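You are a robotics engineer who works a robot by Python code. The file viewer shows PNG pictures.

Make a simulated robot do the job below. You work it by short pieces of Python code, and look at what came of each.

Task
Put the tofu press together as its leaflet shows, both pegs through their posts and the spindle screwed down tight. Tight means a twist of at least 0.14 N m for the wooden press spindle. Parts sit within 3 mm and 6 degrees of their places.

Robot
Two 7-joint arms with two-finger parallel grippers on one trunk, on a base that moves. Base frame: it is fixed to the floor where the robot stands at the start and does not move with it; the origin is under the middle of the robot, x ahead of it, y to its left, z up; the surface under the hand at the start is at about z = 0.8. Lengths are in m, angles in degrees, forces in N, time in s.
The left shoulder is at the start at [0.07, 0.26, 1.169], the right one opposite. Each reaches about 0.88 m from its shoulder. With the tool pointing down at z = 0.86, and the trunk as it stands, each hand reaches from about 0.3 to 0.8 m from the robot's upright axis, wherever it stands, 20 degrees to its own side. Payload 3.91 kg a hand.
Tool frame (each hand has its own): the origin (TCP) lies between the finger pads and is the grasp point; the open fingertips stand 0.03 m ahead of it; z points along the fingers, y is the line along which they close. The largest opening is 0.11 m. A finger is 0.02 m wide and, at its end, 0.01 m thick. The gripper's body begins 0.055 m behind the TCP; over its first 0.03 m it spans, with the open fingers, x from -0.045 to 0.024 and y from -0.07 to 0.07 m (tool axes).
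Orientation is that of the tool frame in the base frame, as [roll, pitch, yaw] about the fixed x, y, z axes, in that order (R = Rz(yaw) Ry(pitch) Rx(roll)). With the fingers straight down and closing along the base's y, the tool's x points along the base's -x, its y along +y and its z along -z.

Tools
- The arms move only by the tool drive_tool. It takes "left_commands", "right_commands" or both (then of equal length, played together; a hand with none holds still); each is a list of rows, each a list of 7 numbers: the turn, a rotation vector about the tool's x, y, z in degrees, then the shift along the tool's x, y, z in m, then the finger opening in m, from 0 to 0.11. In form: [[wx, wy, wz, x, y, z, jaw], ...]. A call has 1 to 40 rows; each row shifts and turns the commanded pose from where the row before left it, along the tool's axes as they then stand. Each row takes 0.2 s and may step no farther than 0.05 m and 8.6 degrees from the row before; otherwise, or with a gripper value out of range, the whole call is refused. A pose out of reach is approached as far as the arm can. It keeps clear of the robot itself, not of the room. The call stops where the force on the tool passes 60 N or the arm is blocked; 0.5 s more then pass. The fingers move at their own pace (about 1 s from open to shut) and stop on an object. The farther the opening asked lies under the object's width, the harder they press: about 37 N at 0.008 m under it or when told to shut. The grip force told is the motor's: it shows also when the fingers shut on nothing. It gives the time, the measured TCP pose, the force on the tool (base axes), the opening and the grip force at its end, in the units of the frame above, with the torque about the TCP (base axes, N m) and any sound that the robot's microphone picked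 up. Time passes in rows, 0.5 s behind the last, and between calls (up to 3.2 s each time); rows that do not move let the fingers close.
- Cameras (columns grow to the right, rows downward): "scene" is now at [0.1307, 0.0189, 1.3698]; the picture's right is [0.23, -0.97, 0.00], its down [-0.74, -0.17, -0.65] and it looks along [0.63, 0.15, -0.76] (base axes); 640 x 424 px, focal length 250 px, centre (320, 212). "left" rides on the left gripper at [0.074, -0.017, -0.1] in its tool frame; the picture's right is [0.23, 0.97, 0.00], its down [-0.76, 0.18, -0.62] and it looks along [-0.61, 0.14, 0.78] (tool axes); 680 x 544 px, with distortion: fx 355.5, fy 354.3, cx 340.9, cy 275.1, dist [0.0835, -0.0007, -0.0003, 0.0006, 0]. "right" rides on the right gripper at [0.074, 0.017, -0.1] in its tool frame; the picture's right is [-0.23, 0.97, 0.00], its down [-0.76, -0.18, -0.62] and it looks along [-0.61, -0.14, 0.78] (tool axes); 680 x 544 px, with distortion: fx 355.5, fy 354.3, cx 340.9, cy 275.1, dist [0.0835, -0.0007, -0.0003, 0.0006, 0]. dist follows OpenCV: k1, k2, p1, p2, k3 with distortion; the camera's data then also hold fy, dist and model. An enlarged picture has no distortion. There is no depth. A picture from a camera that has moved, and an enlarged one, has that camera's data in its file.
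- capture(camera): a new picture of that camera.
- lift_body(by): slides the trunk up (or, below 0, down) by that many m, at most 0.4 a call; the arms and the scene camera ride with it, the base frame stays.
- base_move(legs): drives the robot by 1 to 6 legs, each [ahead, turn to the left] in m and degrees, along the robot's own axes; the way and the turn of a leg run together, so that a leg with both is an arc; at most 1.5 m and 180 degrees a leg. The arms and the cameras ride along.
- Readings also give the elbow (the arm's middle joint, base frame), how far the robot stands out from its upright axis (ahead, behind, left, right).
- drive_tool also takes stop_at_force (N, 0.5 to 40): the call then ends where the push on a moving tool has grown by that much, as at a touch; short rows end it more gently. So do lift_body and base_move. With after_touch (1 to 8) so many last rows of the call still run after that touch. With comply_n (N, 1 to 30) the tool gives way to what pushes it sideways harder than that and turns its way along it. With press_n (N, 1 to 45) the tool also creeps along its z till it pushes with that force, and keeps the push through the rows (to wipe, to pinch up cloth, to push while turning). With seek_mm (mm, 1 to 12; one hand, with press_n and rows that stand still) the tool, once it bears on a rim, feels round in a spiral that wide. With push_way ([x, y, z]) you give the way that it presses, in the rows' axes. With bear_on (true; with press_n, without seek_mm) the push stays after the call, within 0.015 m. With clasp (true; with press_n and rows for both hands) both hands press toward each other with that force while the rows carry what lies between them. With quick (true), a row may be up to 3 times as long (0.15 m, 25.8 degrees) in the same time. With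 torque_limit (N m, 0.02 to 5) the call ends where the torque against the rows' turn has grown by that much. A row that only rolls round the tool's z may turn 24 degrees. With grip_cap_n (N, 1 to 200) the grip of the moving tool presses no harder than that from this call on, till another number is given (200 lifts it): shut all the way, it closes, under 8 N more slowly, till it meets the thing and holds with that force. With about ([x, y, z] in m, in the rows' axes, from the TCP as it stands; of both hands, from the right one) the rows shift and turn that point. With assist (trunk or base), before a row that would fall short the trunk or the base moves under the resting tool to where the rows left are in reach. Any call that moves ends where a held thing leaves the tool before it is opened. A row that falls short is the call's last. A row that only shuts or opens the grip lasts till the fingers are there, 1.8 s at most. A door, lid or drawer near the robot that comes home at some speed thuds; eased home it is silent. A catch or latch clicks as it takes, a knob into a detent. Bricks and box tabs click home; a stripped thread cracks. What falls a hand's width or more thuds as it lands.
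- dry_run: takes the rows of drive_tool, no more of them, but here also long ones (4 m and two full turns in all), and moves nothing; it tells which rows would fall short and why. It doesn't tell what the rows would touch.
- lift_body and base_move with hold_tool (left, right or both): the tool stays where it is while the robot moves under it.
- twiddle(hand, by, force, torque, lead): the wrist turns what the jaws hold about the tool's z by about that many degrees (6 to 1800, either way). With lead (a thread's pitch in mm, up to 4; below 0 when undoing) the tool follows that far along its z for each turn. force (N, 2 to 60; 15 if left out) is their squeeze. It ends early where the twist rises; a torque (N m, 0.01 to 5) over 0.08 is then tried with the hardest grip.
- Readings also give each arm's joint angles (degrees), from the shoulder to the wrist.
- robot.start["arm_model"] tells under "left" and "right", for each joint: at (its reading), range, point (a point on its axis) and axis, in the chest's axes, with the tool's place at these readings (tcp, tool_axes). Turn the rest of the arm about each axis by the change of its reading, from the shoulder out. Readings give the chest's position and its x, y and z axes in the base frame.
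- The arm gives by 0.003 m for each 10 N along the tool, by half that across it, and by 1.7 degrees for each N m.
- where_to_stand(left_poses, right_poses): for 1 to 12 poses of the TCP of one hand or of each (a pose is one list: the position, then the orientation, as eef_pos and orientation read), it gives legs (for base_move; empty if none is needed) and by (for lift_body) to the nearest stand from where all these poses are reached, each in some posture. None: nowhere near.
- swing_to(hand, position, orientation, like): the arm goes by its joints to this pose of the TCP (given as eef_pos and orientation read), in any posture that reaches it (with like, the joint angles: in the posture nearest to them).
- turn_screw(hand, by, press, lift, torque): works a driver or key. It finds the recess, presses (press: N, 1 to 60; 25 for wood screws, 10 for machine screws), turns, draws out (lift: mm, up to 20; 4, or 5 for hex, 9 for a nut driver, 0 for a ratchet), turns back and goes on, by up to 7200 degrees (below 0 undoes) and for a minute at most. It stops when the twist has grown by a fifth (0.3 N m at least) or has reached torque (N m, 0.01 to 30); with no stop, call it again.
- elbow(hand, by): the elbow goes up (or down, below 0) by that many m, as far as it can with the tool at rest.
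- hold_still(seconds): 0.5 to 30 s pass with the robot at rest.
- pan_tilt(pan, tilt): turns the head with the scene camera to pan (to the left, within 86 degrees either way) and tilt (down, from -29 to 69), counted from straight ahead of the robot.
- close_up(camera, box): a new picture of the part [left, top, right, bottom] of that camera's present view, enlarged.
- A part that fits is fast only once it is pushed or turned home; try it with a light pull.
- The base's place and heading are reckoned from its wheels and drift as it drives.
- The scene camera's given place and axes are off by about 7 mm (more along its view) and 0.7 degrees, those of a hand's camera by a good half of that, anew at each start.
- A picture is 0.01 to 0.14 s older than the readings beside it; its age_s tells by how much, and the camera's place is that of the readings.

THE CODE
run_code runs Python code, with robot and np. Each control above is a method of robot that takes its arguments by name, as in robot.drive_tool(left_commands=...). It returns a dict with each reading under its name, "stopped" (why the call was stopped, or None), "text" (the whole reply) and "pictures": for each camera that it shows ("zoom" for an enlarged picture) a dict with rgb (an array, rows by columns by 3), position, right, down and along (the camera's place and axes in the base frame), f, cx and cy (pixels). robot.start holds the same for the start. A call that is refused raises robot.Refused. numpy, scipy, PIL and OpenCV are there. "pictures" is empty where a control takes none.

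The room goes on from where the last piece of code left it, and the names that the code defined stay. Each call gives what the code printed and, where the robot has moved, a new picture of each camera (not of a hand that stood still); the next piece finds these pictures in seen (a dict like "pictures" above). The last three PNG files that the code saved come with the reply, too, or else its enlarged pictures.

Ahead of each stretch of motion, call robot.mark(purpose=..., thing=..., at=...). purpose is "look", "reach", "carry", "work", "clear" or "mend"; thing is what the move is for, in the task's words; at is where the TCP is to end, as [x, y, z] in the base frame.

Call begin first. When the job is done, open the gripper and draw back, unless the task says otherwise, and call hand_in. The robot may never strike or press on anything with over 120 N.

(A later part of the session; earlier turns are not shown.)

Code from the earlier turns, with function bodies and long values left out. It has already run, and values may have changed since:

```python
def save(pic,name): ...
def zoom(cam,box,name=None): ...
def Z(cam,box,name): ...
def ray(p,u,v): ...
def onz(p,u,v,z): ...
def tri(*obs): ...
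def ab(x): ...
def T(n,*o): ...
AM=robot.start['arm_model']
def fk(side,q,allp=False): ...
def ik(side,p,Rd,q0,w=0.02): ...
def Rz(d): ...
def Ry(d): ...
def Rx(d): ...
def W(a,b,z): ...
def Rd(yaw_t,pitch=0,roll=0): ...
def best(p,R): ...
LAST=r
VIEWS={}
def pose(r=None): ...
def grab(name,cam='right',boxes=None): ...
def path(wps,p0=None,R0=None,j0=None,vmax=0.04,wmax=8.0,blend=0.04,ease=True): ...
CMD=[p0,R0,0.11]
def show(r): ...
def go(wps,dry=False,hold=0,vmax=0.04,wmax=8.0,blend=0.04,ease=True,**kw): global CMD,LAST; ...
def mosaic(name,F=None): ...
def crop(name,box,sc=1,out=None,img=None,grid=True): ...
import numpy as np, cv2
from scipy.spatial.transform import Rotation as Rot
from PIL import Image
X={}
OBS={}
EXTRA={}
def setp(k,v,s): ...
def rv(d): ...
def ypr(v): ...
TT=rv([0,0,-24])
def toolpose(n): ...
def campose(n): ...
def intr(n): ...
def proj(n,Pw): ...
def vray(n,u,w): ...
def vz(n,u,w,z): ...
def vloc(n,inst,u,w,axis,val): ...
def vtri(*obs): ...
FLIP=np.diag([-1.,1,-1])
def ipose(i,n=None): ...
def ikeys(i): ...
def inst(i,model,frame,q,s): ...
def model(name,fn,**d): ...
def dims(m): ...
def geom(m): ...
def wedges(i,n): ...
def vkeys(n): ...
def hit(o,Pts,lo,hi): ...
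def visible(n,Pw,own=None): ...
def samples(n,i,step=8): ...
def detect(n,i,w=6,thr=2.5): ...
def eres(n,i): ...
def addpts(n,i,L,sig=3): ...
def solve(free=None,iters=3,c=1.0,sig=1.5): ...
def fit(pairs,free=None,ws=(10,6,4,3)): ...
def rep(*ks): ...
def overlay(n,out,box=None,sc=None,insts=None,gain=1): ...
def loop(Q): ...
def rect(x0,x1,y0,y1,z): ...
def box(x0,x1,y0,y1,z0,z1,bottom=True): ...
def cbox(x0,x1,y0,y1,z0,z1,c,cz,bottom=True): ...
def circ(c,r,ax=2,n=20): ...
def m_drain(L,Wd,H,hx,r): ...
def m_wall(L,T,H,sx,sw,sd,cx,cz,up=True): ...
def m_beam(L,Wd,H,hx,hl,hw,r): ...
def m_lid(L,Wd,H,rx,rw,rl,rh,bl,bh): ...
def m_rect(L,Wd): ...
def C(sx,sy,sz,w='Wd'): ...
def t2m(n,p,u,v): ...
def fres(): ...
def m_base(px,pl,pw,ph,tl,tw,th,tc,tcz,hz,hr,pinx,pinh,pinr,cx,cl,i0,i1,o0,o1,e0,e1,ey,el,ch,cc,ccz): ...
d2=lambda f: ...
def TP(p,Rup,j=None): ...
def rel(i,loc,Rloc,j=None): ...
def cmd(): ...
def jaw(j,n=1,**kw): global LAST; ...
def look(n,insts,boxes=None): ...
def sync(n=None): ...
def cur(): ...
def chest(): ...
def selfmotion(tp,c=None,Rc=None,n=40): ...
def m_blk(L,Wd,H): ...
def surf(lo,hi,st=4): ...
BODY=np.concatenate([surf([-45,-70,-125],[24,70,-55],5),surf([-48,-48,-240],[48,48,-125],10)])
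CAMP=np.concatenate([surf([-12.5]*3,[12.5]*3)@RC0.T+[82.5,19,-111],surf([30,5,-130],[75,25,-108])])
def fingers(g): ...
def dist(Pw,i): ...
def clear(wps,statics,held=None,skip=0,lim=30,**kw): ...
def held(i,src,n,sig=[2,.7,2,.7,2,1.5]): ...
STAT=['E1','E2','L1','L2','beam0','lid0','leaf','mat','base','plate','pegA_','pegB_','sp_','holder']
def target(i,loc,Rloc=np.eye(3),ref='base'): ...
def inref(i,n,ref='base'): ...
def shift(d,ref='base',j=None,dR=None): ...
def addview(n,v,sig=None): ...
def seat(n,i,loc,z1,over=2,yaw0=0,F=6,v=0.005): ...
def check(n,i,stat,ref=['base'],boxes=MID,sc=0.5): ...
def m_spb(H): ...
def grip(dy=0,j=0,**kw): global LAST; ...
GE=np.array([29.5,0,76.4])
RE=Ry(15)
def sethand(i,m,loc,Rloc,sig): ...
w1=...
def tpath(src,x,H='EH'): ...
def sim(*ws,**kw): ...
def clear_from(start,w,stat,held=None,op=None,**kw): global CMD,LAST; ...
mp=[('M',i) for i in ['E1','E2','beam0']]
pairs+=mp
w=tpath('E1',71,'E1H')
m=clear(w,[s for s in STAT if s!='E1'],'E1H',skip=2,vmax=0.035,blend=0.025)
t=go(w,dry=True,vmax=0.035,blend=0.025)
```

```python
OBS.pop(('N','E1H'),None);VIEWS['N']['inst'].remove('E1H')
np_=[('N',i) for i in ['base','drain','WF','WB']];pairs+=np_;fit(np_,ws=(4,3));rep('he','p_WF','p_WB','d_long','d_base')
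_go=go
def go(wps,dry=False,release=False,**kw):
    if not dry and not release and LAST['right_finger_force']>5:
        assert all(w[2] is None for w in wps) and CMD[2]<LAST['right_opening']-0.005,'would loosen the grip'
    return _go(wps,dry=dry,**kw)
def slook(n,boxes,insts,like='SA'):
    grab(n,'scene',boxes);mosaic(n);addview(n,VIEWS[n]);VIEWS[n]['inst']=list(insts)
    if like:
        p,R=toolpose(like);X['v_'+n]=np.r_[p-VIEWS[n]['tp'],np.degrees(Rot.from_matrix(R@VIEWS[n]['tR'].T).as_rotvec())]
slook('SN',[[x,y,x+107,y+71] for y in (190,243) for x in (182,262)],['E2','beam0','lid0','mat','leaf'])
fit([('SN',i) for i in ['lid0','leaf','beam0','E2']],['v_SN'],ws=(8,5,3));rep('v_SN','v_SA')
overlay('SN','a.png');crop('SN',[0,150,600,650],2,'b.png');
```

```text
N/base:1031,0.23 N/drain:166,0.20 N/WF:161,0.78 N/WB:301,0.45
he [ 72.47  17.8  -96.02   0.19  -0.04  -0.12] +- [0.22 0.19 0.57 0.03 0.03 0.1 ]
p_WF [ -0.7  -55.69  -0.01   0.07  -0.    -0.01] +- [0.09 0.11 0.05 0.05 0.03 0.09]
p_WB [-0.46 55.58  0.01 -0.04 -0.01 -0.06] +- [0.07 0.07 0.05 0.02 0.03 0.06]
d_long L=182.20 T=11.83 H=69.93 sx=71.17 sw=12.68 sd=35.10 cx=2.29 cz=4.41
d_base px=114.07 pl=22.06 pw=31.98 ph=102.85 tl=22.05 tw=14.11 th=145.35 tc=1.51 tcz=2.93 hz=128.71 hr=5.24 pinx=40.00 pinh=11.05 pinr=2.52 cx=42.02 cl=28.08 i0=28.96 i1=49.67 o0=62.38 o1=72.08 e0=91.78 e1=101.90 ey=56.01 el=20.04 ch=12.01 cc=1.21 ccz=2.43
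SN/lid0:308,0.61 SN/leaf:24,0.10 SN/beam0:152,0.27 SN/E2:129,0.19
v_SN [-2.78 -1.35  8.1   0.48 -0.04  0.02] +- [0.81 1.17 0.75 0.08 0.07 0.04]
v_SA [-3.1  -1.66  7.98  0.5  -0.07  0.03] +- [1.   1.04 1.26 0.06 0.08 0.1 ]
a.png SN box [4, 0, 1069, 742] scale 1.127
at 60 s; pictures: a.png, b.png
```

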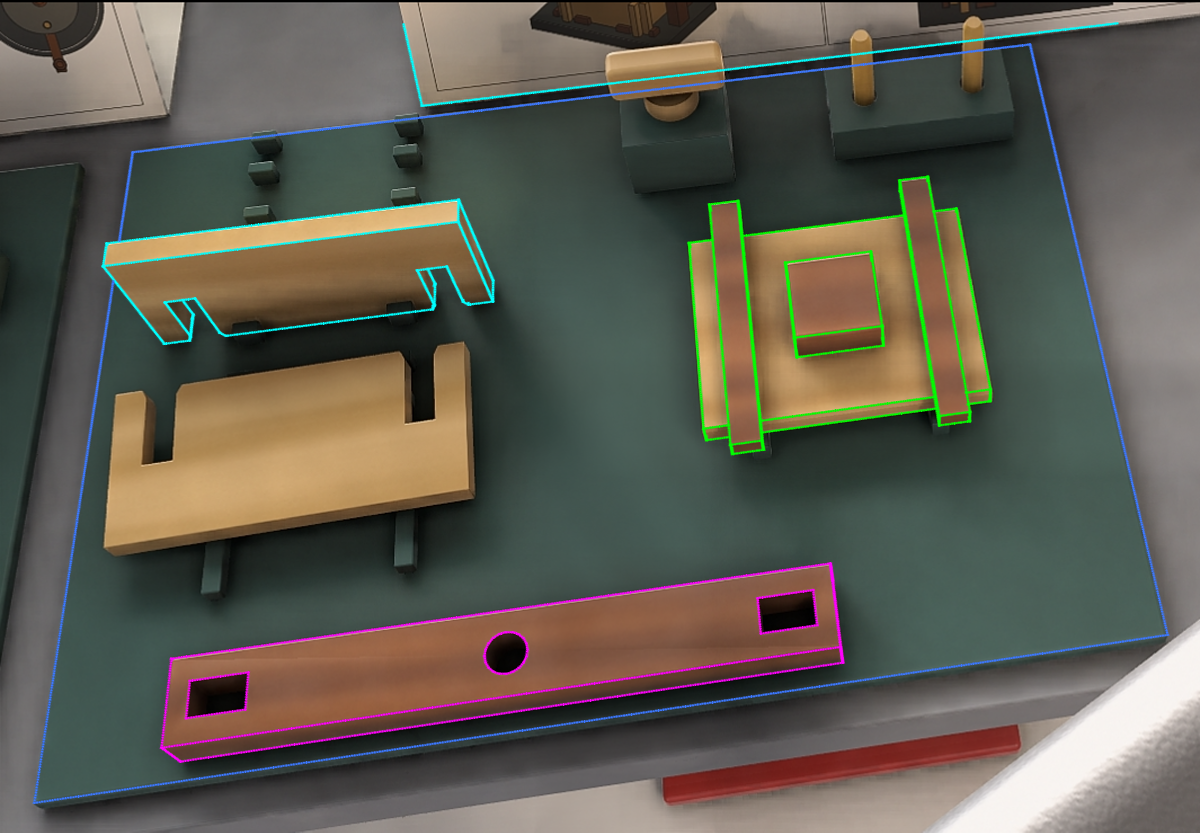

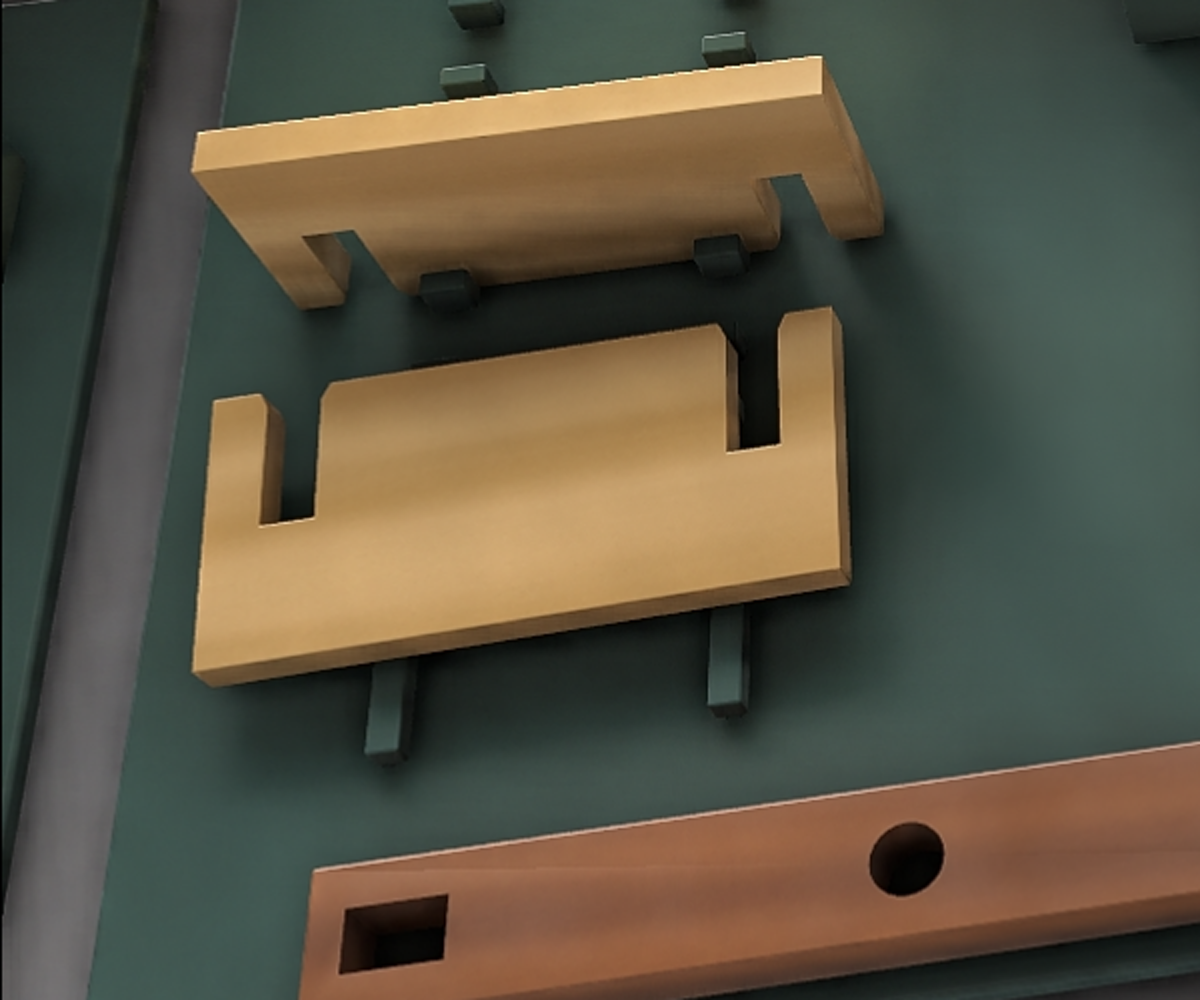

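```python
inst('E1f','end','world',[590,250,825,-90,0,90],[20,20,1.5,10,1,3])
addpts('SN','E1f',[((-76,6,0),106.5,350.5),((76,6,0),415.5,303),((76,6,70),420,433.5),((-76,6,70),96,485.5)])
solve(['p_E1f'],5);del EXTRA[('pts','SN','E1f')];VIEWS['SN']['inst'].append('E1f')
fit([('SN','E1f')],['p_E1f'],ws=(5,3));rep('p_E1f')
STAT.remove('E1');STAT.append('E1f')
sync('N');CMD[2]=0.012
w=[rel('base',[10,45,160],Rz(-85)@RE,24),TP([645,-345,985],Rz(195)@RE,30),TP([630,150,965],Rz(260)@RE),rel('E2',GE+[0,0,62],RE,30),rel('E2',GE,RE,30)]
m=clear(w,STAT,vmax=0.038,blend=0.03);t=go(w,dry=True,vmax=0.038,blend=0.03)
if m>7 and 'every' in t:
    robot.mark(purpose='reach',thing='standing end wall',at=w[-1][0].tolist())
    go(w,vmax=0.038,blend=0.03,hold=1)
    look('O',['E1f','E2','beam0','mat'])
    op=[('O',i) for i in ['E1f','E2']]
    fit(op,['v_O','p_E1f'],ws=(16,8,5,3));rep('v_O','p_E1f')
    held('E2H','E2','O',[.3,.5,.3,.5,.3,.5])
    overlay('O','a.png',[0,0,2272,1391])
```

```text
SN/E1f:172,0.24
p_E1f [586.11 275.41 827.25 -87.67   0.35  94.  ] +- [0.56 0.4  1.   0.17 0.32 0.42]
clear(24 rows): fing-E2 9.1 @23.0; fing-base 17.9 @0.3; fing-E1f 28.2 @24.0
24 every row is in reach
stop None | t 65.8 ab [0.6247 0.2389 0.8885] ypr [-89.   15.2   0. ] F(ab) [ 0.3  0.2 -1.5] T [0.02 0.05 0.  ] open 0.031 0.0 q [83.6, 13.0, -111.4, 79.5, -51.3, -3.1, -86.2]
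   > right joints allow a turn about the tool's z of: [280.0, -100.0]
   err mm [-2.6  0.7  2.1] deg [ 0.2  -0.13  0.32]
O/E1f:196,0.38 O/E2:136,0.39
v_O [0.54 0.42 0.47 0.02 0.19 0.01] +- [0.04 0.15 0.21 0.07 0.04 0.03]
p_E1f [585.23 274.78 828.91 -87.85  -0.09  94.11] +- [0.06 0.09 0.16 0.06 0.1  0.11]
in hand before grip [ -6.73   2.38 -84.06  -0.33 -15.24   0.15]
a.png O box [0, 0, 2272, 1391] scale 0.528
at 66 s; pictures: scene, right, a.png
```

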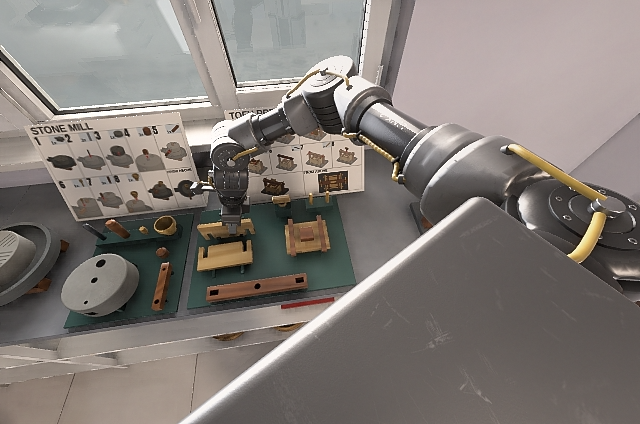

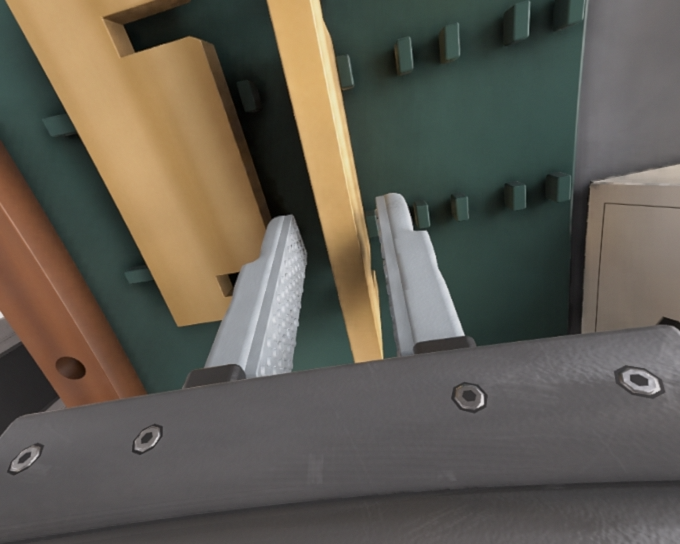

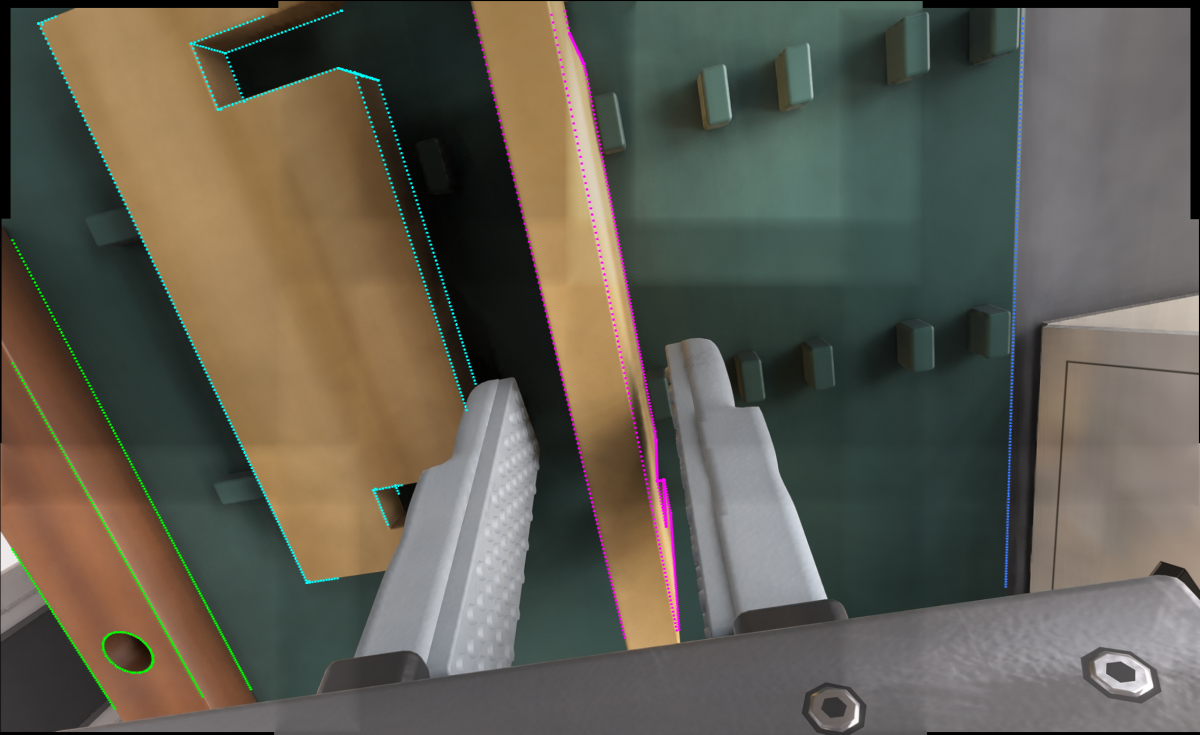

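```python
op+=[('O','beam0'),('SN','E1f'),('SN','E2'),('SN','beam0')];pairs+=op;fit(op,ws=(5,3));rep('v_O','p_E1f','p_E2')
def sync(n=None,k=0.25):
    if n: p,R=toolpose(n);p=TT.T@p/1000;R=TT.T@R
    else: p,R=pose()
    CMD[0]=p;CMD[1]=Rot.from_matrix([CMD[1],R]).mean([1-k,k]).as_matrix()
held('E2H','E2','O',[.2,.5,.2,.5,.15,.5])
sync('O',0.7);grip(2.2)
def tpath(src,x,H): return [shift([0,0,25]),rel(src,GE+[0,0,94],RE),TP([640,-100,988],Rz(215)@RE),TP(*target(H,[-125,122,90],Rz(-88))),TP(*target(H,[-45,112,90],Rz(-90))),TP(*target(H,[x+(8 if x<0 else -8),15,87],Rz(-90))),TP(*target(H,[x,0,80],Rz(-90)))]
w=tpath('E2',70.6,'E2H')
m=clear(w,[s for s in STAT if s!='E2'],'E2H',skip=2,vmax=0.035,blend=0.025);t=go(w,dry=True,vmax=0.035,blend=0.025)
if m>9 and 'every' in t:
    robot.mark(purpose='carry',thing='end wall',at=TP(*target('E2H',[70.6,0,0],Rz(-90)))[0].tolist())
    go(w,vmax=0.035,blend=0.025,hold=1)
    look('Q',['base','drain','WF','WB','E2H'])
    fit([('Q','base'),('Q','drain')],['v_Q'],ws=(14,8,5,3));fit([('Q','E2H')],['p_E2H'],ws=(8,5,3));rep('v_Q','p_E2H');print(inref('E2H','Q'))
    overlay('Q','a.png',[0,0,2272,1391])
```

```text
O/E1f:198,0.17 O/E2:134,0.37 O/beam0:51,0.55 SN/E1f:172,0.16 SN/E2:127,0.06 SN/beam0:152,0.29
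v_O [0.48 0.23 0.27 0.03 0.11 0.01] +- [0.35 0.37 0.3  0.06 0.05 0.04]
p_E1f [585.18 274.85 827.97 -87.85  -0.09  94.06] +- [0.34 0.31 0.57 0.1  0.09 0.14]
p_E2 [626.77 267.62 809.29 -89.33  -0.    -0.05] +- [0.33 0.31 0.56 0.09 0.02 0.05]
in hand before grip [ -6.75   2.38 -84.59  -0.35 -15.24   0.14]
stop None | t 66.4 ab [0.6253 0.2399 0.8891] ypr [-89.   15.2   0. ] F(ab) [-0.  -0.5 -0.1] T [-0.01  0.    0.  ] open 0.011 37.3 q [83.6, 13.0, -111.4, 79.0, -51.3, -2.9, -86.5]
   > right joints allow a turn about the tool's z of: [280.0, -100.0]
clear(27 rows): held-WB 10.6 @27.0; held-WF 10.6 @27.0; held-sp_ 16.6 @9.0; fing-base 17.4 @27.0; held-pegA_ 20.7 @11.3; held-pegB_ 21.7 @12.3; held-base 26.4 @20.3
27 every row is in reach
stop None | t 72.5 ab [ 0.5392 -0.5275  0.9851] ypr [178.7  15.4   0.1] F(ab) [-0.1  0.3 -0.4] T [0.02 0.02 0.03] open 0.0107 37.0 q [92.3, 127.8, -101.3, 110.2, -66.4, -7.6, -79.8]
   > right joints allow a turn about the tool's z of: [250.0, -100.0]
   err mm [ 0.2  0.3 -1. ] deg [-0.25 -0.15  0.11]
Q/base:792,0.40 Q/drain:91,0.16
Q/E2H:49,0.40
v_Q [-0.39  0.11  0.42  0.05  0.24  0.06] +- [0.05 0.05 0.1  0.02 0.02 0.01]
p_E2H [ -6.69   0.31 -84.57   0.08 -15.22   0.24] +- [0.19 0.06 0.2  0.08 0.15 0.07]
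[ 70.84  -0.93  79.55 -89.79  -0.04   0.35]
a.png Q box [0, 0, 2272, 1391] scale 0.528
at 73 s; pictures: scene, right, a.png
```

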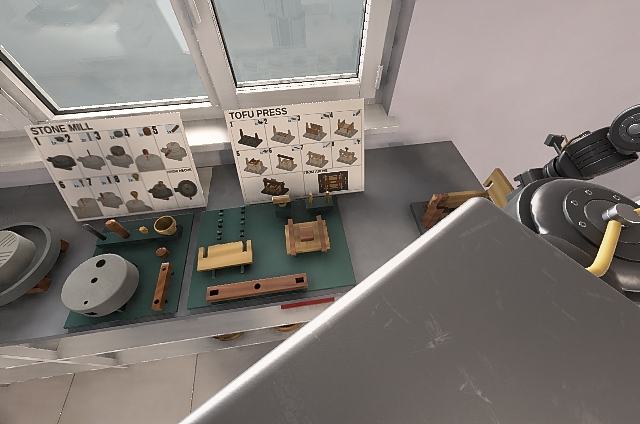

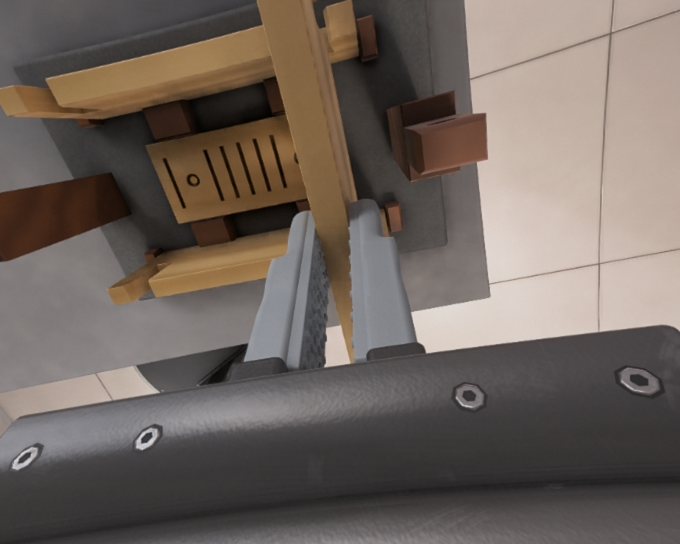

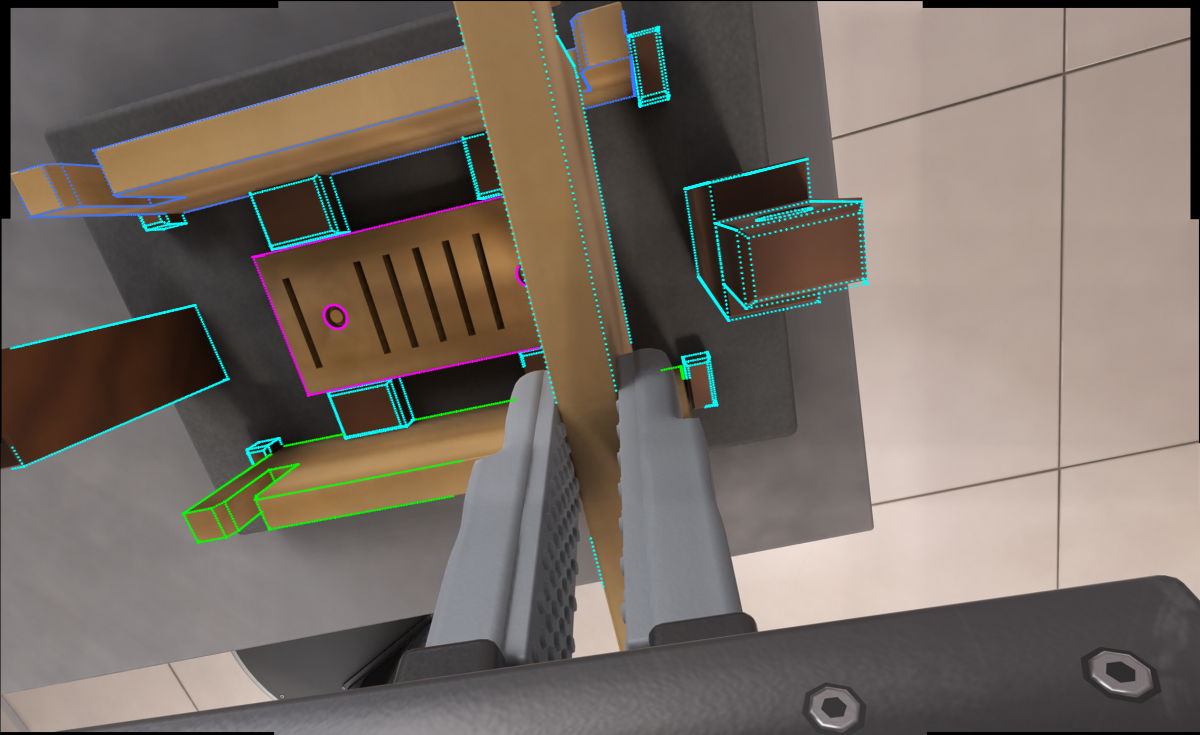

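```python
seat('Q','E2H',[70.8,0,0],73,yaw0=-90,F=8)
check('R','E2H',['base','drain','WF','WB'],['base','drain'],None)
```

```text
stop None | t 76.5 ab [ 0.5371 -0.5258  0.9056] ypr [178.2  15.3   0.2] F(ab) [ 1.9 -0.9  3.6] T [0.01 0.04 0.04] open 0.0107 36.9 q [99.7, 126.0, -119.8, 103.9, -54.3, -12.5, -85.5]
   > right joints allow a turn about the tool's z of: [260.0, -90.0]
   err mm [-2.1  1.6  1.5] deg [-0.29 -0.07 -0.24]
R/base:737,0.52 R/drain:109,0.32
R/E2H:48,0.50
v_R [ 0.47 -0.59  0.16 -0.06 -0.47 -0.02] +- [0.02 0.02 0.07 0.02 0.02 0.01]
[ 70.75  -0.54   0.18 -90.36   0.58   0.46]
a.png R box [0, 0, 2266, 1349] scale 0.500
at 77 s; pictures: scene, right, a.png
```

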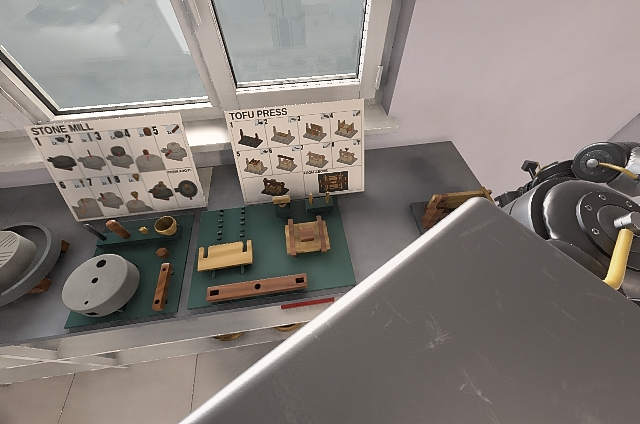

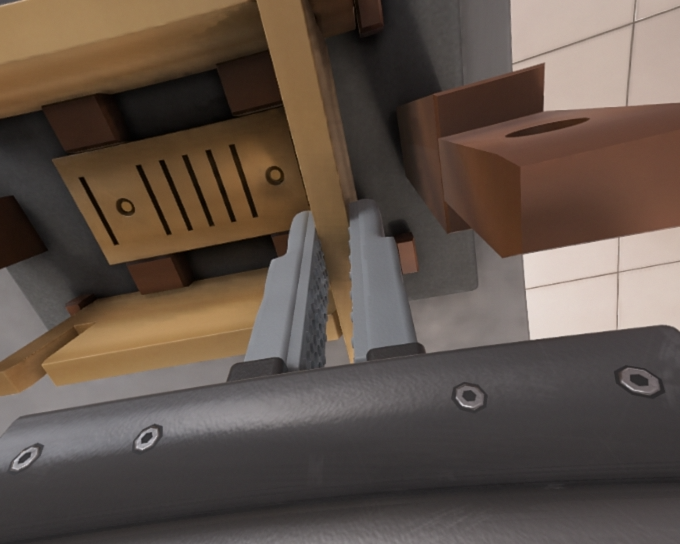

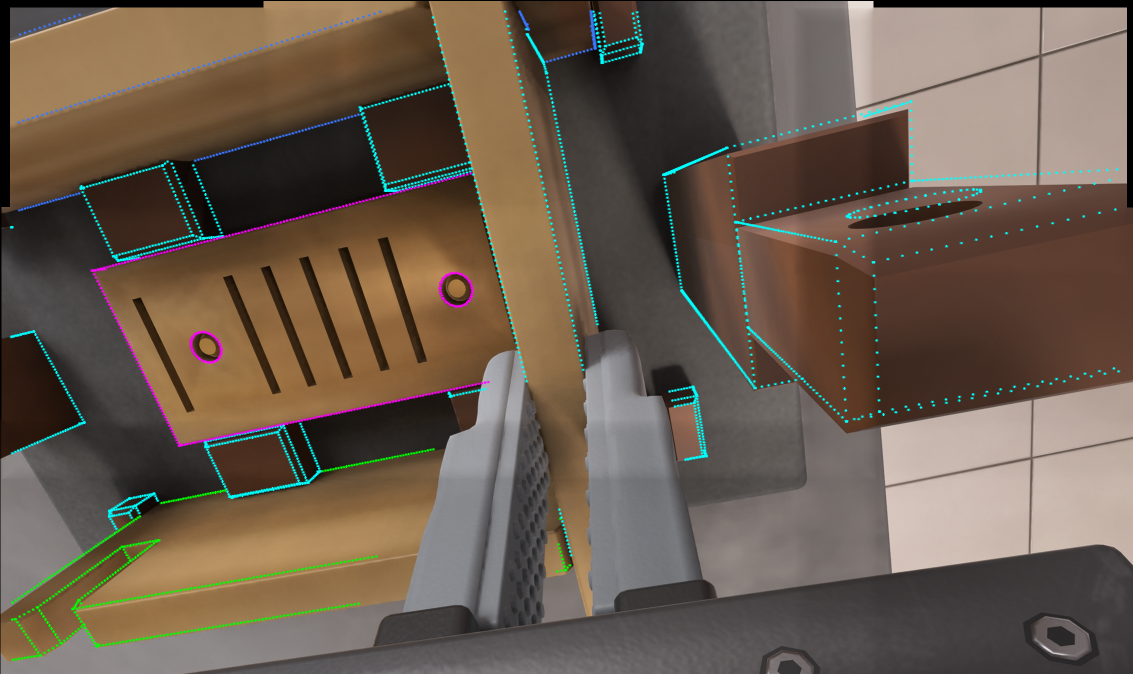

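```python
X['v_R']=np.array([1.2,-.6,0.2,0,0,0]);fit([('R','base'),('R','drain')],['v_R'],ws=(14,8,5,3));rep('v_R');print(inref('E2H','R'));overlay('R','a.png',sc=0.4)
pairs+=[('R','base'),('R','drain'),('Q','base'),('Q','drain'),('Q','E2H')]
print(LAST['text'])
def bestq(side,tp,seeds_=None,n=6):
    c,Rc=chest();pp=Rc.T@(tp[0]-c);RR=Rc.T@tp[1];rg=np.array(AM[side]['range']);rng=np.random.default_rng(0)
    S=[np.array(LAST[side+'_joint angles'])]+(seeds_ or [])+[rng.uniform(rg[:,0],rg[:,1]) for k in range(n)]
    rs=[ik(side,pp,RR,s) for s in S];f=lambda r:'%s e%.3f %.1f m%d el%s'%(r[0].round(0),r[1],r[2],r[3],ab(c+Rc@fk(side,r[0],True)[2][3]).round(2))
    return f(rs[0])+'  |  '+f(min(rs,key=lambda r:r[1]*1000+r[2]-min(r[3],40)*0.01))
for yaw in (90,-90):
    print('left pick',yaw,bestq('left',TP([550,300,845],Rz(yaw))))
```

```text
R/base:1006,0.26 R/drain:109,0.17
v_R [ 1.04 -0.65  0.2   0.   -0.07  0.02] +- [0.01 0.01 0.03 0.01 0.01 0.01]
[ 70.71  -0.51   0.02 -90.32   0.19   0.42]
a.png R box [0, 0, 2264, 1350] scale 0.400
time: 76.5
left_eef_pos: [0.1116, 0.6505, 1.1958]
left_orientation: [180.0, -0.1, -127.7]
left_ft_force: [0.3, -0.7, 0.0]
left_mean force: [-0.36, 0.06, -0.06]
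left_wrist_torque: [-0.01, 0.03, 0.03]
left_opening: 0.1101
left_finger_force: 0.2
left_joint angles: [126.5, 41.9, -114.2, 106.4, -84.1, 25.8, 150.1]
left_elbow: [-0.1259, 0.6088, 1.4646]
right_eef_pos: [0.7045, -0.2619, 0.9056]
right_orientation: [179.8, -15.3, 22.2]
right_ft_force: [2.1, -0.1, 3.6]
right_mean force: [1.66, 0.63, 3.05]
right_wrist_torque: [-0.01, 0.04, 0.04]
right_opening: 0.0107
right_finger_force: 36.9
right_joint angles: [99.7, 126.0, -119.8, 103.9, -54.3, -12.5, -85.5]
right_elbow: [0.4489, -0.3994, 1.2447]
right joints allow a turn about the tool's z of: [260.0, -90.0]
trunk travel left (down, up): [-0.804, 0.136]
robot x, y, heading: [0.0647, 0.057, 52.4]
stands out: [0.549, 0.284, 0.57, 0.76]
chest position: [0.0673, 0.0575, 1.2963]
chest axes: [[0.6111, 0.7916, -0.0003], [-0.7916, 0.6111, -0.0001], [0.0001, 0.0003, 1.0]]
head pan, tilt: [-36.0, 55.0]
left pick 90 [  29.  -12.  -32.   73.   24. -105.   72.] e0.000 0.0 m10 el[0.25 0.3  0.99]  |  [  29.  -12.  -32.   73.   24. -105.   72.] e0.000 0.0 m10 el[0.25 0.3  0.99]
left pick -90 [  79.   -4. -113.   63.  -65.   -0.   41.] e0.000 0.0 m19 el[0.37 0.41 1.21]  |  [  79.   -4. -113.   63.  -65.   -0.   41.] e0.000 0.0 m19 el[0.37 0.41 1.21]
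at 77 s; pictures: a.png
```

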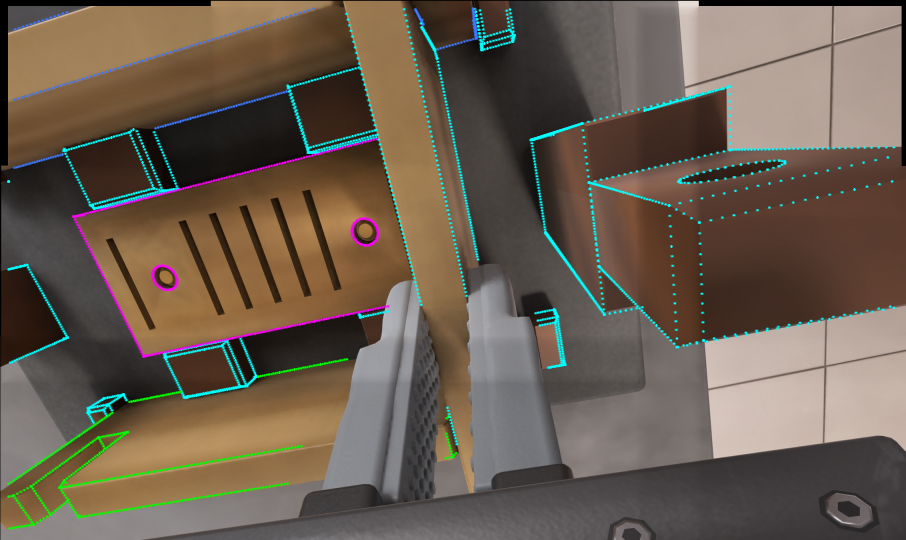

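```python
inst('ER','end','base',[70.6,-.2,0,-90,0,0],[.4,.5,.05,.3,.03,.3]);STAT.remove('E2');STAT.append('ER')
def lgrip(x,tilt):
    R=Rx(-90)@Ry(tilt); return np.array([x,-3+10*abs(np.sin(np.radians(tilt)))*0.4,35])+R@[0,0,27],R
def inpart(t,Rp,loc,Rl,j=None): return TP(t+Rp@loc,Rp@Rl,j)
GE2,RE2=Rz(180)@GE,Rz(180)@RE
for nm,(GL,RL),(G,RR) in [('A',lgrip(-12,-20),(GE,RE)),('B',lgrip(22,15),(GE2,RE2))]:
    t,R=ipose('E1f');print(nm,'pick',bestq('left',inpart(t,R,GL,RL),n=2))
    for yaw,roll in [(-30,35),(0,35),(20,40)]:
        Rp=Rz(yaw)@Rx(roll);t=np.array([500,230,960.])
        print(nm,yaw,roll,'L',bestq('left',inpart(t,Rp,GL,RL),[np.array([79,-4,-113,63,-65,0,41])],n=2))
        print(nm,yaw,roll,'R',bestq('right',inpart(t,Rp,G,RR),[np.array([83,12,-112,86,-51,-8,0])],n=2))
```

```text
A pick [  73.    9. -102.   69.  -56.    4.   32.] e0.000 0.0 m27 el[0.33 0.48 1.18]  |  [  73.    9. -102.   69.  -56.    4.   32.] e0.000 0.0 m27 el[0.33 0.48 1.18]
A -30 35 L [ 75.  22. -91.  88. -51.  35. 114.] e0.000 0.0 m32 el[0.28 0.55 1.2 ]  |  [ 75.  22. -91.  88. -51.  35. 114.] e0.000 0.0 m32 el[0.28 0.55 1.2 ]
A -30 35 R [  85.   32.  -98.  131.  -53.  -33. -130.] e0.000 0.0 m12 el[ 0.65 -0.16  1.26]  |  [  85.   32.  -98.  131.  -53.  -33. -130.] e0.000 0.0 m12 el[ 0.65 -0.16  1.26]
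A 0 35 L [ 55.  30. -68. 109. -50.  -1. 135.] e0.000 0.0 m33 el[0.2  0.57 1.11]  |  [ 55.  30. -68. 109. -50.  -1. 135.] e0.000 0.0 m33 el[0.2  0.57 1.11]
A 0 35 R [ 170.  145. -147.  144.  -84.    9.  158.] e0.236 32.4 m0 el[ 0.36 -0.39  1.  ]  |  [  93.   34. -110.  116.  -35.   -1. -167.] e0.000 0.0 m4 el[ 0.65 -0.18  1.31]
A 20 40 L [ 50.  27. -63. 120. -53. -29. 151.] e0.000 0.0 m21 el[0.2  0.55 1.08]  |  [ 50.  27. -63. 120. -53. -29. 151.] e0.000 0.0 m21 el[0.2  0.55 1.08]
A 20 40 R [ 74.  33. -80. 101. -61.  13. 161.] e0.000 0.0 m11 el[ 0.64 -0.18  1.21]  |  [ 74.  33. -80. 101. -61.  13. 161.] e0.000 0.0 m11 el[ 0.64 -0.18  1.21]
B pick [  78.  -17. -118.   60.  -73.  -10.   56.] e0.000 0.0 m5 el[0.39 0.33 1.21]  |  [  78.  -17. -118.   60.  -73.  -10.   56.] e0.000 0.0 m5 el[0.39 0.33 1.21]
B -30 35 L [  92.  -14. -143.   49.  -20.   90.  125.] e0.000 0.0 m3 el[0.39 0.36 1.28]  |  [  92.  -14. -143.   49.  -20.   90.  125.] e0.000 0.0 m3 el[0.39 0.36 1.28]
B -30 35 R [ 112.  -22. -125.  131.  -75.  -33.  127.] e0.000 0.0 m1 el[0.48 0.13 1.41]  |  [ 112.  -22. -125.  131.  -75.  -33.  127.] e0.000 0.0 m1 el[0.48 0.13 1.41]
B 0 35 L [  84.    6. -104.   64.  -56.   55.  122.] e0.000 0.0 m28 el[0.35 0.48 1.25]  |  [  84.    6. -104.   64.  -56.   55.  122.] e0.000 0.0 m28 el[0.35 0.48 1.25]
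B 0 35 R [ 102.    7. -119.  137.  -60.  -48.   66.] e0.000 0.0 m6 el[ 0.61 -0.01  1.36]  |  [ 102.    7. -119.  137.  -60.  -48.   66.] e0.000 0.0 m6 el[ 0.61 -0.01  1.36]
B 20 40 L [ 74.  17. -84.  82. -58.  27. 141.] e0.000 0.0 m26 el[0.3  0.53 1.2 ]  |  [ 74.  17. -84.  82. -58.  27. 141.] e0.000 0.0 m26 el[0.3  0.53 1.2 ]
B 20 40 R [ 79.  35. -95. 134. -48. -37.   5.] e0.000 0.0 m10 el[ 0.64 -0.19  1.23]  |  [ 78.  35. -93. 134. -50. -37.   5.] e0.000 0.0 m10 el[ 0.64 -0.19  1.22]
at 77 s; pictures: none, as the robot has not moved
```

```python
t,R=ipose('E1f')
for nm,x in [('railL',vz('SN',194,525,817)),('railR',vz('SN',364,503,817)),('cleatL',vz('O',432/.528,162/.528,821))]: print(nm,x.round(1),(R.T@(x-t)).round(1))
GL,RL=lgrip(-8,-20)
HT,HR=np.array([520,250,965.]),Rz(-20)@Rx(35)
def lpose(r=None):
    r=r or LAST;return np.array(r['left_eef_pos'],float),Rot.from_euler('xyz',r['left_orientation'],degrees=True).as_matrix()
CMDL=[*lpose(),0.11]
def showl(r):
    p,R=lpose(r);print('L ab',ab(p),'ypr',Rot.from_matrix(TT@R@FLIP).as_euler('ZYX',degrees=True).round(1),'F',ab(r['left_ft_force']).round(1),'open',r['left_opening'],r['left_finger_force'],'q',r['left_joint angles'],'el',ab(r['left_elbow']))
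def go2(wl,wr=None,dry=False,hold=0,vmax=0.035,wmax=8.0,blend=0.025,ease=True,delay_r=0,delay_l=0,release=False,**kw):
    global LAST,CMD,CMDL
    if not dry and not release:
        if LAST['left_finger_force']>5: assert all(w[2] is None for w in wl) and CMDL[2]<LAST['left_opening']-0.005
        if wr and LAST['right_finger_force']>5: assert all(w[2] is None for w in wr) and CMD[2]<LAST['right_opening']-0.005
    rl,el=path(wl,CMDL[0],CMDL[1],CMDL[2],vmax=vmax,wmax=wmax,blend=blend,ease=ease);rl=[[0]*6+[CMDL[2]]]*delay_l+rl;a={}
    n=len(rl)+hold
    if wr:
        rr,er=path(wr,vmax=vmax,wmax=wmax,blend=blend,ease=ease);rr=[[0]*6+[CMD[2]]]*delay_r+rr;n=max(n,len(rr)+hold);a['right_commands']=rr+[[0]*6+[er[2]]]*(n-len(rr))
    a['left_commands']=rl+[[0]*6+[el[2]]]*(n-len(rl))
    if dry:
        t=robot.dry_run(**a)['text'];print(n,t);return t
    r=robot.drive_tool(**a,**kw);LAST=r;show(r);showl(r)
    print('  Lerr',(ab(lpose()[0]-el[0])*1000).round(1),ab(np.degrees(Rot.from_matrix(lpose()[1]@el[1].T).as_rotvec())).round(2))
    CMDL=list(el) if r['stopped'] is None else [*lpose(),el[2]]
    if wr:
        print('  Rerr',(ab(pose()[0]-er[0])*1000).round(1));CMD=list(er) if r['stopped'] is None else [*pose(),er[2]]
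    return r
sync('R');CMD[2]=0.020
wr=[shift([0,0,35]),shift([-12,5,75]),rel('base',[10,50,160],Rz(-85)@RE,26),TP([645,-345,985],Rz(200)@RE,34),TP([610,-60,1030],Rz(280)@Rx(10)@RE,40)]
wl=[TP([510,345,980],Rz(-75)@Ry(-15),92),rel('E1f',GL+[0,70,0],RL,92),rel('E1f',GL+[0,25,0],RL,92)]
clear(wr,STAT,vmax=0.035,blend=0.025);go2(wl,wr,dry=True)
clear_from(CMDL,wl+[rel('E1f',GL,RL,92)],STAT)
from scipy.spatial import cKDTree
Lp=np.concatenate([BODY,CAMP*[1,-1,1],fingers(35)])@FLIP@RL.T+GL
for nm,Q in [('body',BODY),('cam',CAMP),('fing',fingers(20))]: print(nm,cKDTree(Lp).query(Q@FLIP@RE.T+GE)[0].min())
```

```text
railL [491.3 304.3 817. ] [-32.9  -4.3  93.2]
railR [491.4 224.7 817. ] [46.5 -4.2 96.2]
cleatL [591.1 303.1 821. ] [-28.   -7.4  -6.5]
clear(20 rows): fing-ER 3.5 @0.3; fing-base 7.6 @1.0; fing-WF 13.5 @0.3; body-base 14.1 @0.3
20 every row is in reach
clear(18 rows): fing-mat 7.3 @18.0; fing-E1f 11.0 @17.7; fing-beam0 28.2 @18.0
body 39.78510336750318
cam 94.17876324858912
fing 20.670416055854442
at 77 s; pictures: scene
```

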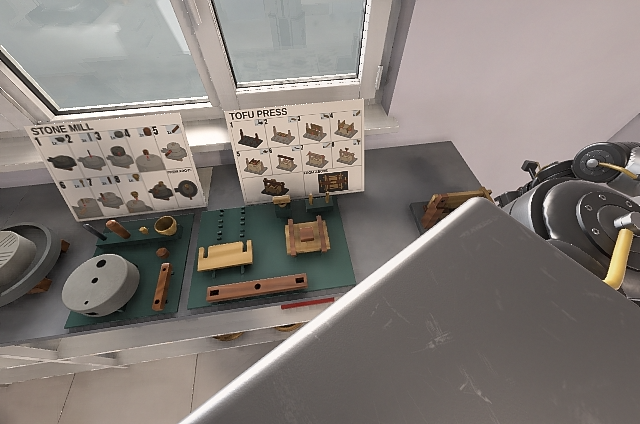

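```python
robot.mark(purpose='clear',thing='end wall',at=wr[1][0].tolist())
jaw(20)
robot.mark(purpose='mend',thing='fallen end wall',at=rel('E1f',GL,RL)[0].tolist())
go2(wl,wr,hold=1)
slook('SO',[[170,205,277,276]],['E1f','beam0','mat'])
fit([('SO',i) for i in ['E1f','mat']],['v_SO'],ws=(6,4,3))
for k in [k for k in OBS if k[0]=='SO']: del OBS[k]
def drawfing(n,side,out,sc=2):
    p,R=(lpose() if side=='left' else pose());p=TT@p*1000;R=TT@R;g=LAST[side+'_opening']*500
    im=crop(n,[0,0,3000,3000],sc).copy()
    for s in(1,-1):
        for y in (g+.7,):
            Q=np.array([(9.7,s*y,-40),(9.7,s*y,27),(-9.7,s*y,27),(-9.7,s*y,-40)])@R.T+p
            cv2.polylines(im,[((proj(n,Q)+.5)*sc).astype(np.int32)],False,(255,0,255),1)
    Image.fromarray(im).save(out)
drawfing('SO','left','a.png')
```

```text
stop None | t 77.5 ab [ 0.5369 -0.5261  0.9052] ypr [178.2  15.2   0.1] F(ab) [ 0.3 -0.6  0.3] T [-0.03 -0.01  0.  ] open 0.0198 0.0 q [99.6, 125.9, -119.8, 103.9, -54.3, -12.3, -85.5]
   > right joints allow a turn about the tool's z of: [260.0, -90.0]
stop None | t 82.0 ab [ 0.6108 -0.0593  1.0302] ypr [-77.6  14.8  10.4] F(ab) [ 0.1 -0.4  0.3] T [0.02 0.02 0.02] open 0.0398 0.0 q [95.9, 64.0, -100.9, 133.9, -68.5, -11.1, -95.2]
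   > left joints allow a turn about the tool's z of: [230.0, -150.0]
   > right joints allow a turn about the tool's z of: [260.0, -70.0]
L ab [0.547  0.2911 0.8734] ypr [-89.3 -20.1   4.5] F [ 0.5 -0.3 -0.7] open 0.0911 0.1 q [87.9, 5.0, -127.6, 77.8, -34.0, 15.2, 51.8] el [0.3511 0.4723 1.2629]
  Lerr [ 0.8  0.4 -0.7] [-0.06 -0.16  0.08]
  Rerr [0.8 0.7 0.2]
SO/E1f:156,0.24 SO/mat:15,0.29
at 82 s; pictures: scene, right, left, a.png
```

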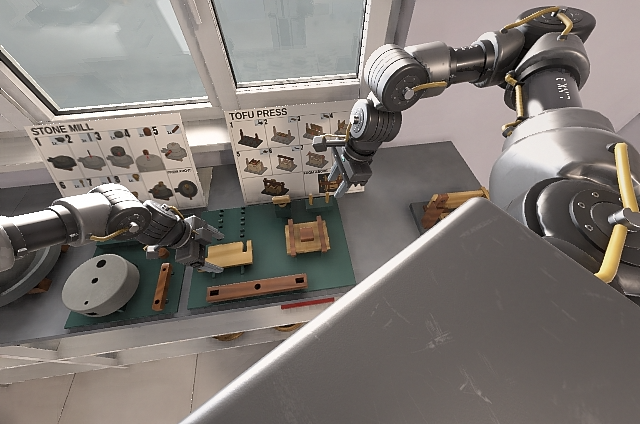

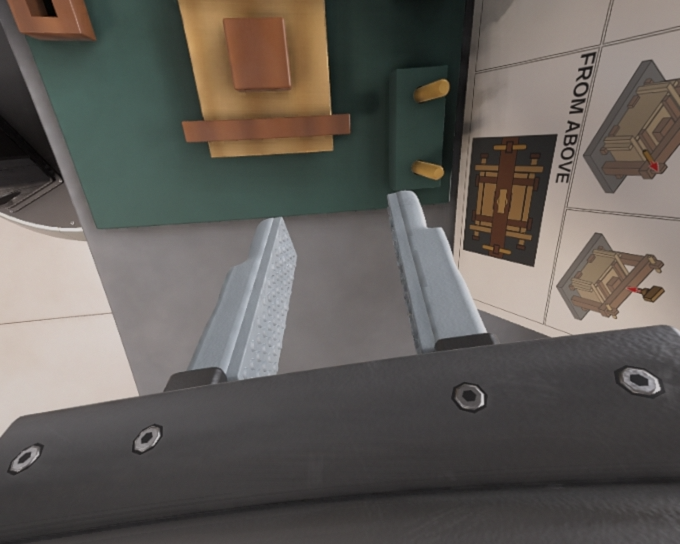

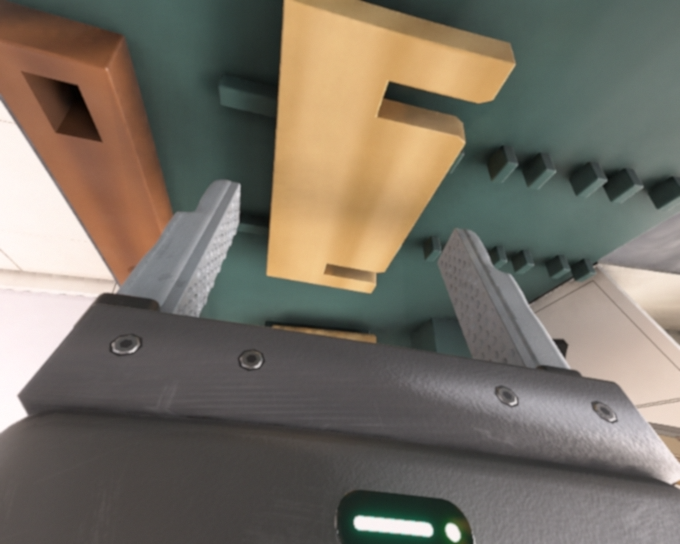

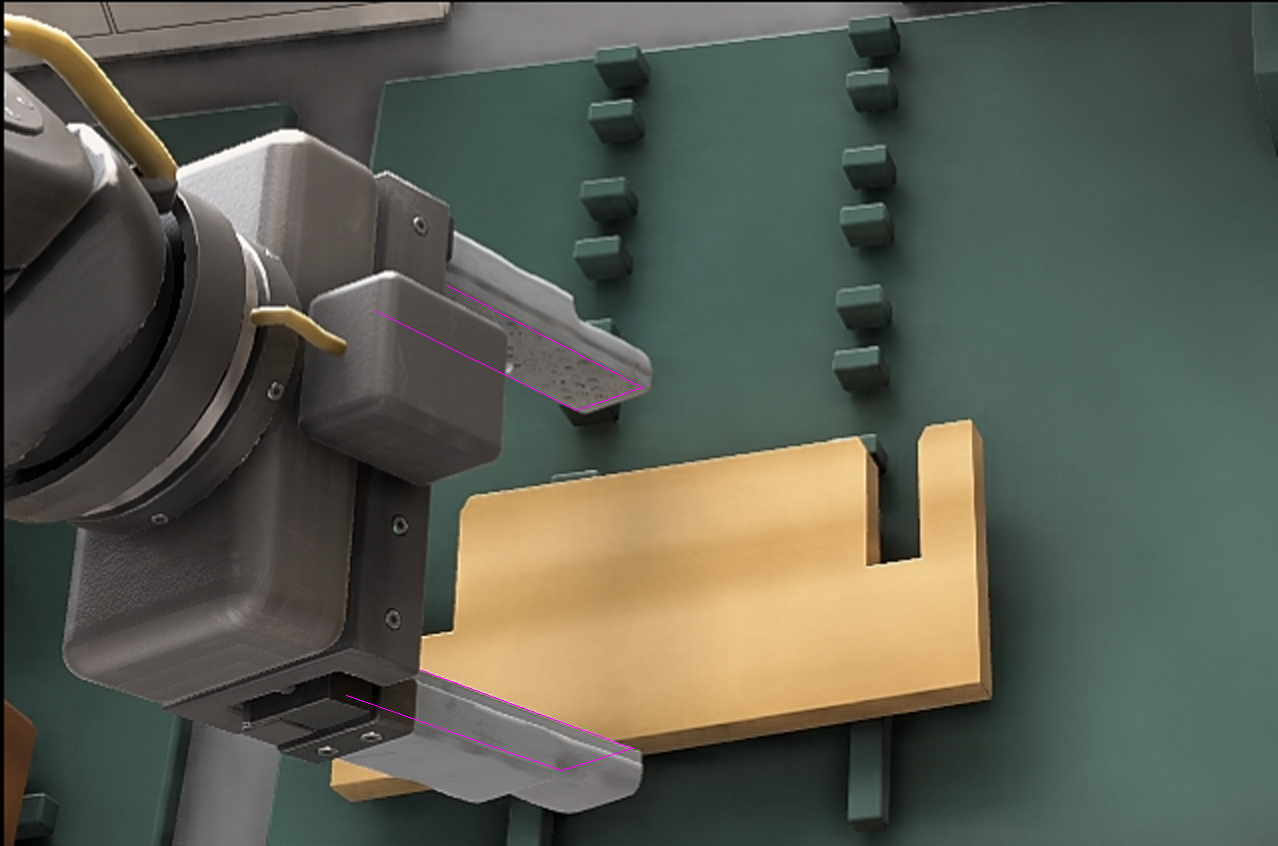

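```python
look('T',['lid0','beam0','mat','leaf'])
CMDL[0]=0.5*(CMDL[0]+lpose()[0])
go2([rel('E1f',GL,RL,86)],vmax=0.012,hold=1)
def ljaw(j,**kw):
    global LAST
    LAST=robot.drive_tool(left_commands=[[0,0,0,0,0,0,j/1000]],**kw);CMDL[2]=j/1000;show(LAST);showl(LAST)
if LAST['stopped'] is None and np.linalg.norm(LAST['left_ft_force'])<5: ljaw(56)
tL=TT@CMDL[0]*1000;RLc=TT@CMDL[1]@FLIP
wl=[TP(tL+[0,0,45],RLc),inpart(HT,HR,GL,RL)]
wr=[inpart(HT,HR,GE+RE@[0,0,75]+[25,0,0],RE,40),inpart(HT,HR,GE+RE@[0,0,50],RE,40)]
go2(wl,wr,dry=True,delay_r=2);go2(wl,wr+[inpart(HT,HR,GE,RE,40)],dry=True,delay_r=2)
```

```text
stop None | t 83.1 ab [ 0.611  -0.0597  1.0299] ypr [-77.6  14.9  10.4] F(ab) [-0.  -0.8 -0.1] T [-0.05 -0.01  0.01] open 0.0398 0.0 q [95.8, 64.1, -100.9, 133.8, -68.4, -11.1, -95.2]
   > left joints allow a turn about the tool's z of: [230.0, -150.0]
L ab [0.5475 0.2911 0.8497] ypr [-89.5 -20.1   4.3] F [-0.7 -0.6  0.1] open 0.0871 0.0 q [84.0, 4.5, -126.2, 73.7, -35.3, 14.7, 48.3] el [0.3515 0.4668 1.2369]
  Lerr [-0.4  0.3  0.6] [-0.07  0.02 -0.19]
stop None | t 83.8 ab [ 0.611  -0.0597  1.03  ] ypr [-77.6  14.9  10.4] F(ab) [-0.2  0.8  0.5] T [ 0.01 -0.01 -0.03] open 0.0398 0.1 q [95.8, 64.1, -100.9, 133.8, -68.4, -11.1, -95.2]
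   > left joints allow a turn about the tool's z of: [230.0, -150.0]
L ab [0.5477 0.291  0.8496] ypr [-89.5 -20.1   4.3] F [ 0.2 -1.1  1.3] open 0.0689 37.3 q [84.0, 4.5, -126.2, 73.6, -35.3, 14.8, 48.3] el [0.353  0.4695 1.2383]
14 every row is in reach
14 every row is in reach
at 84 s; pictures: scene, left, 358_zoom.png, 359_zoom.png, 360_zoom.png
```

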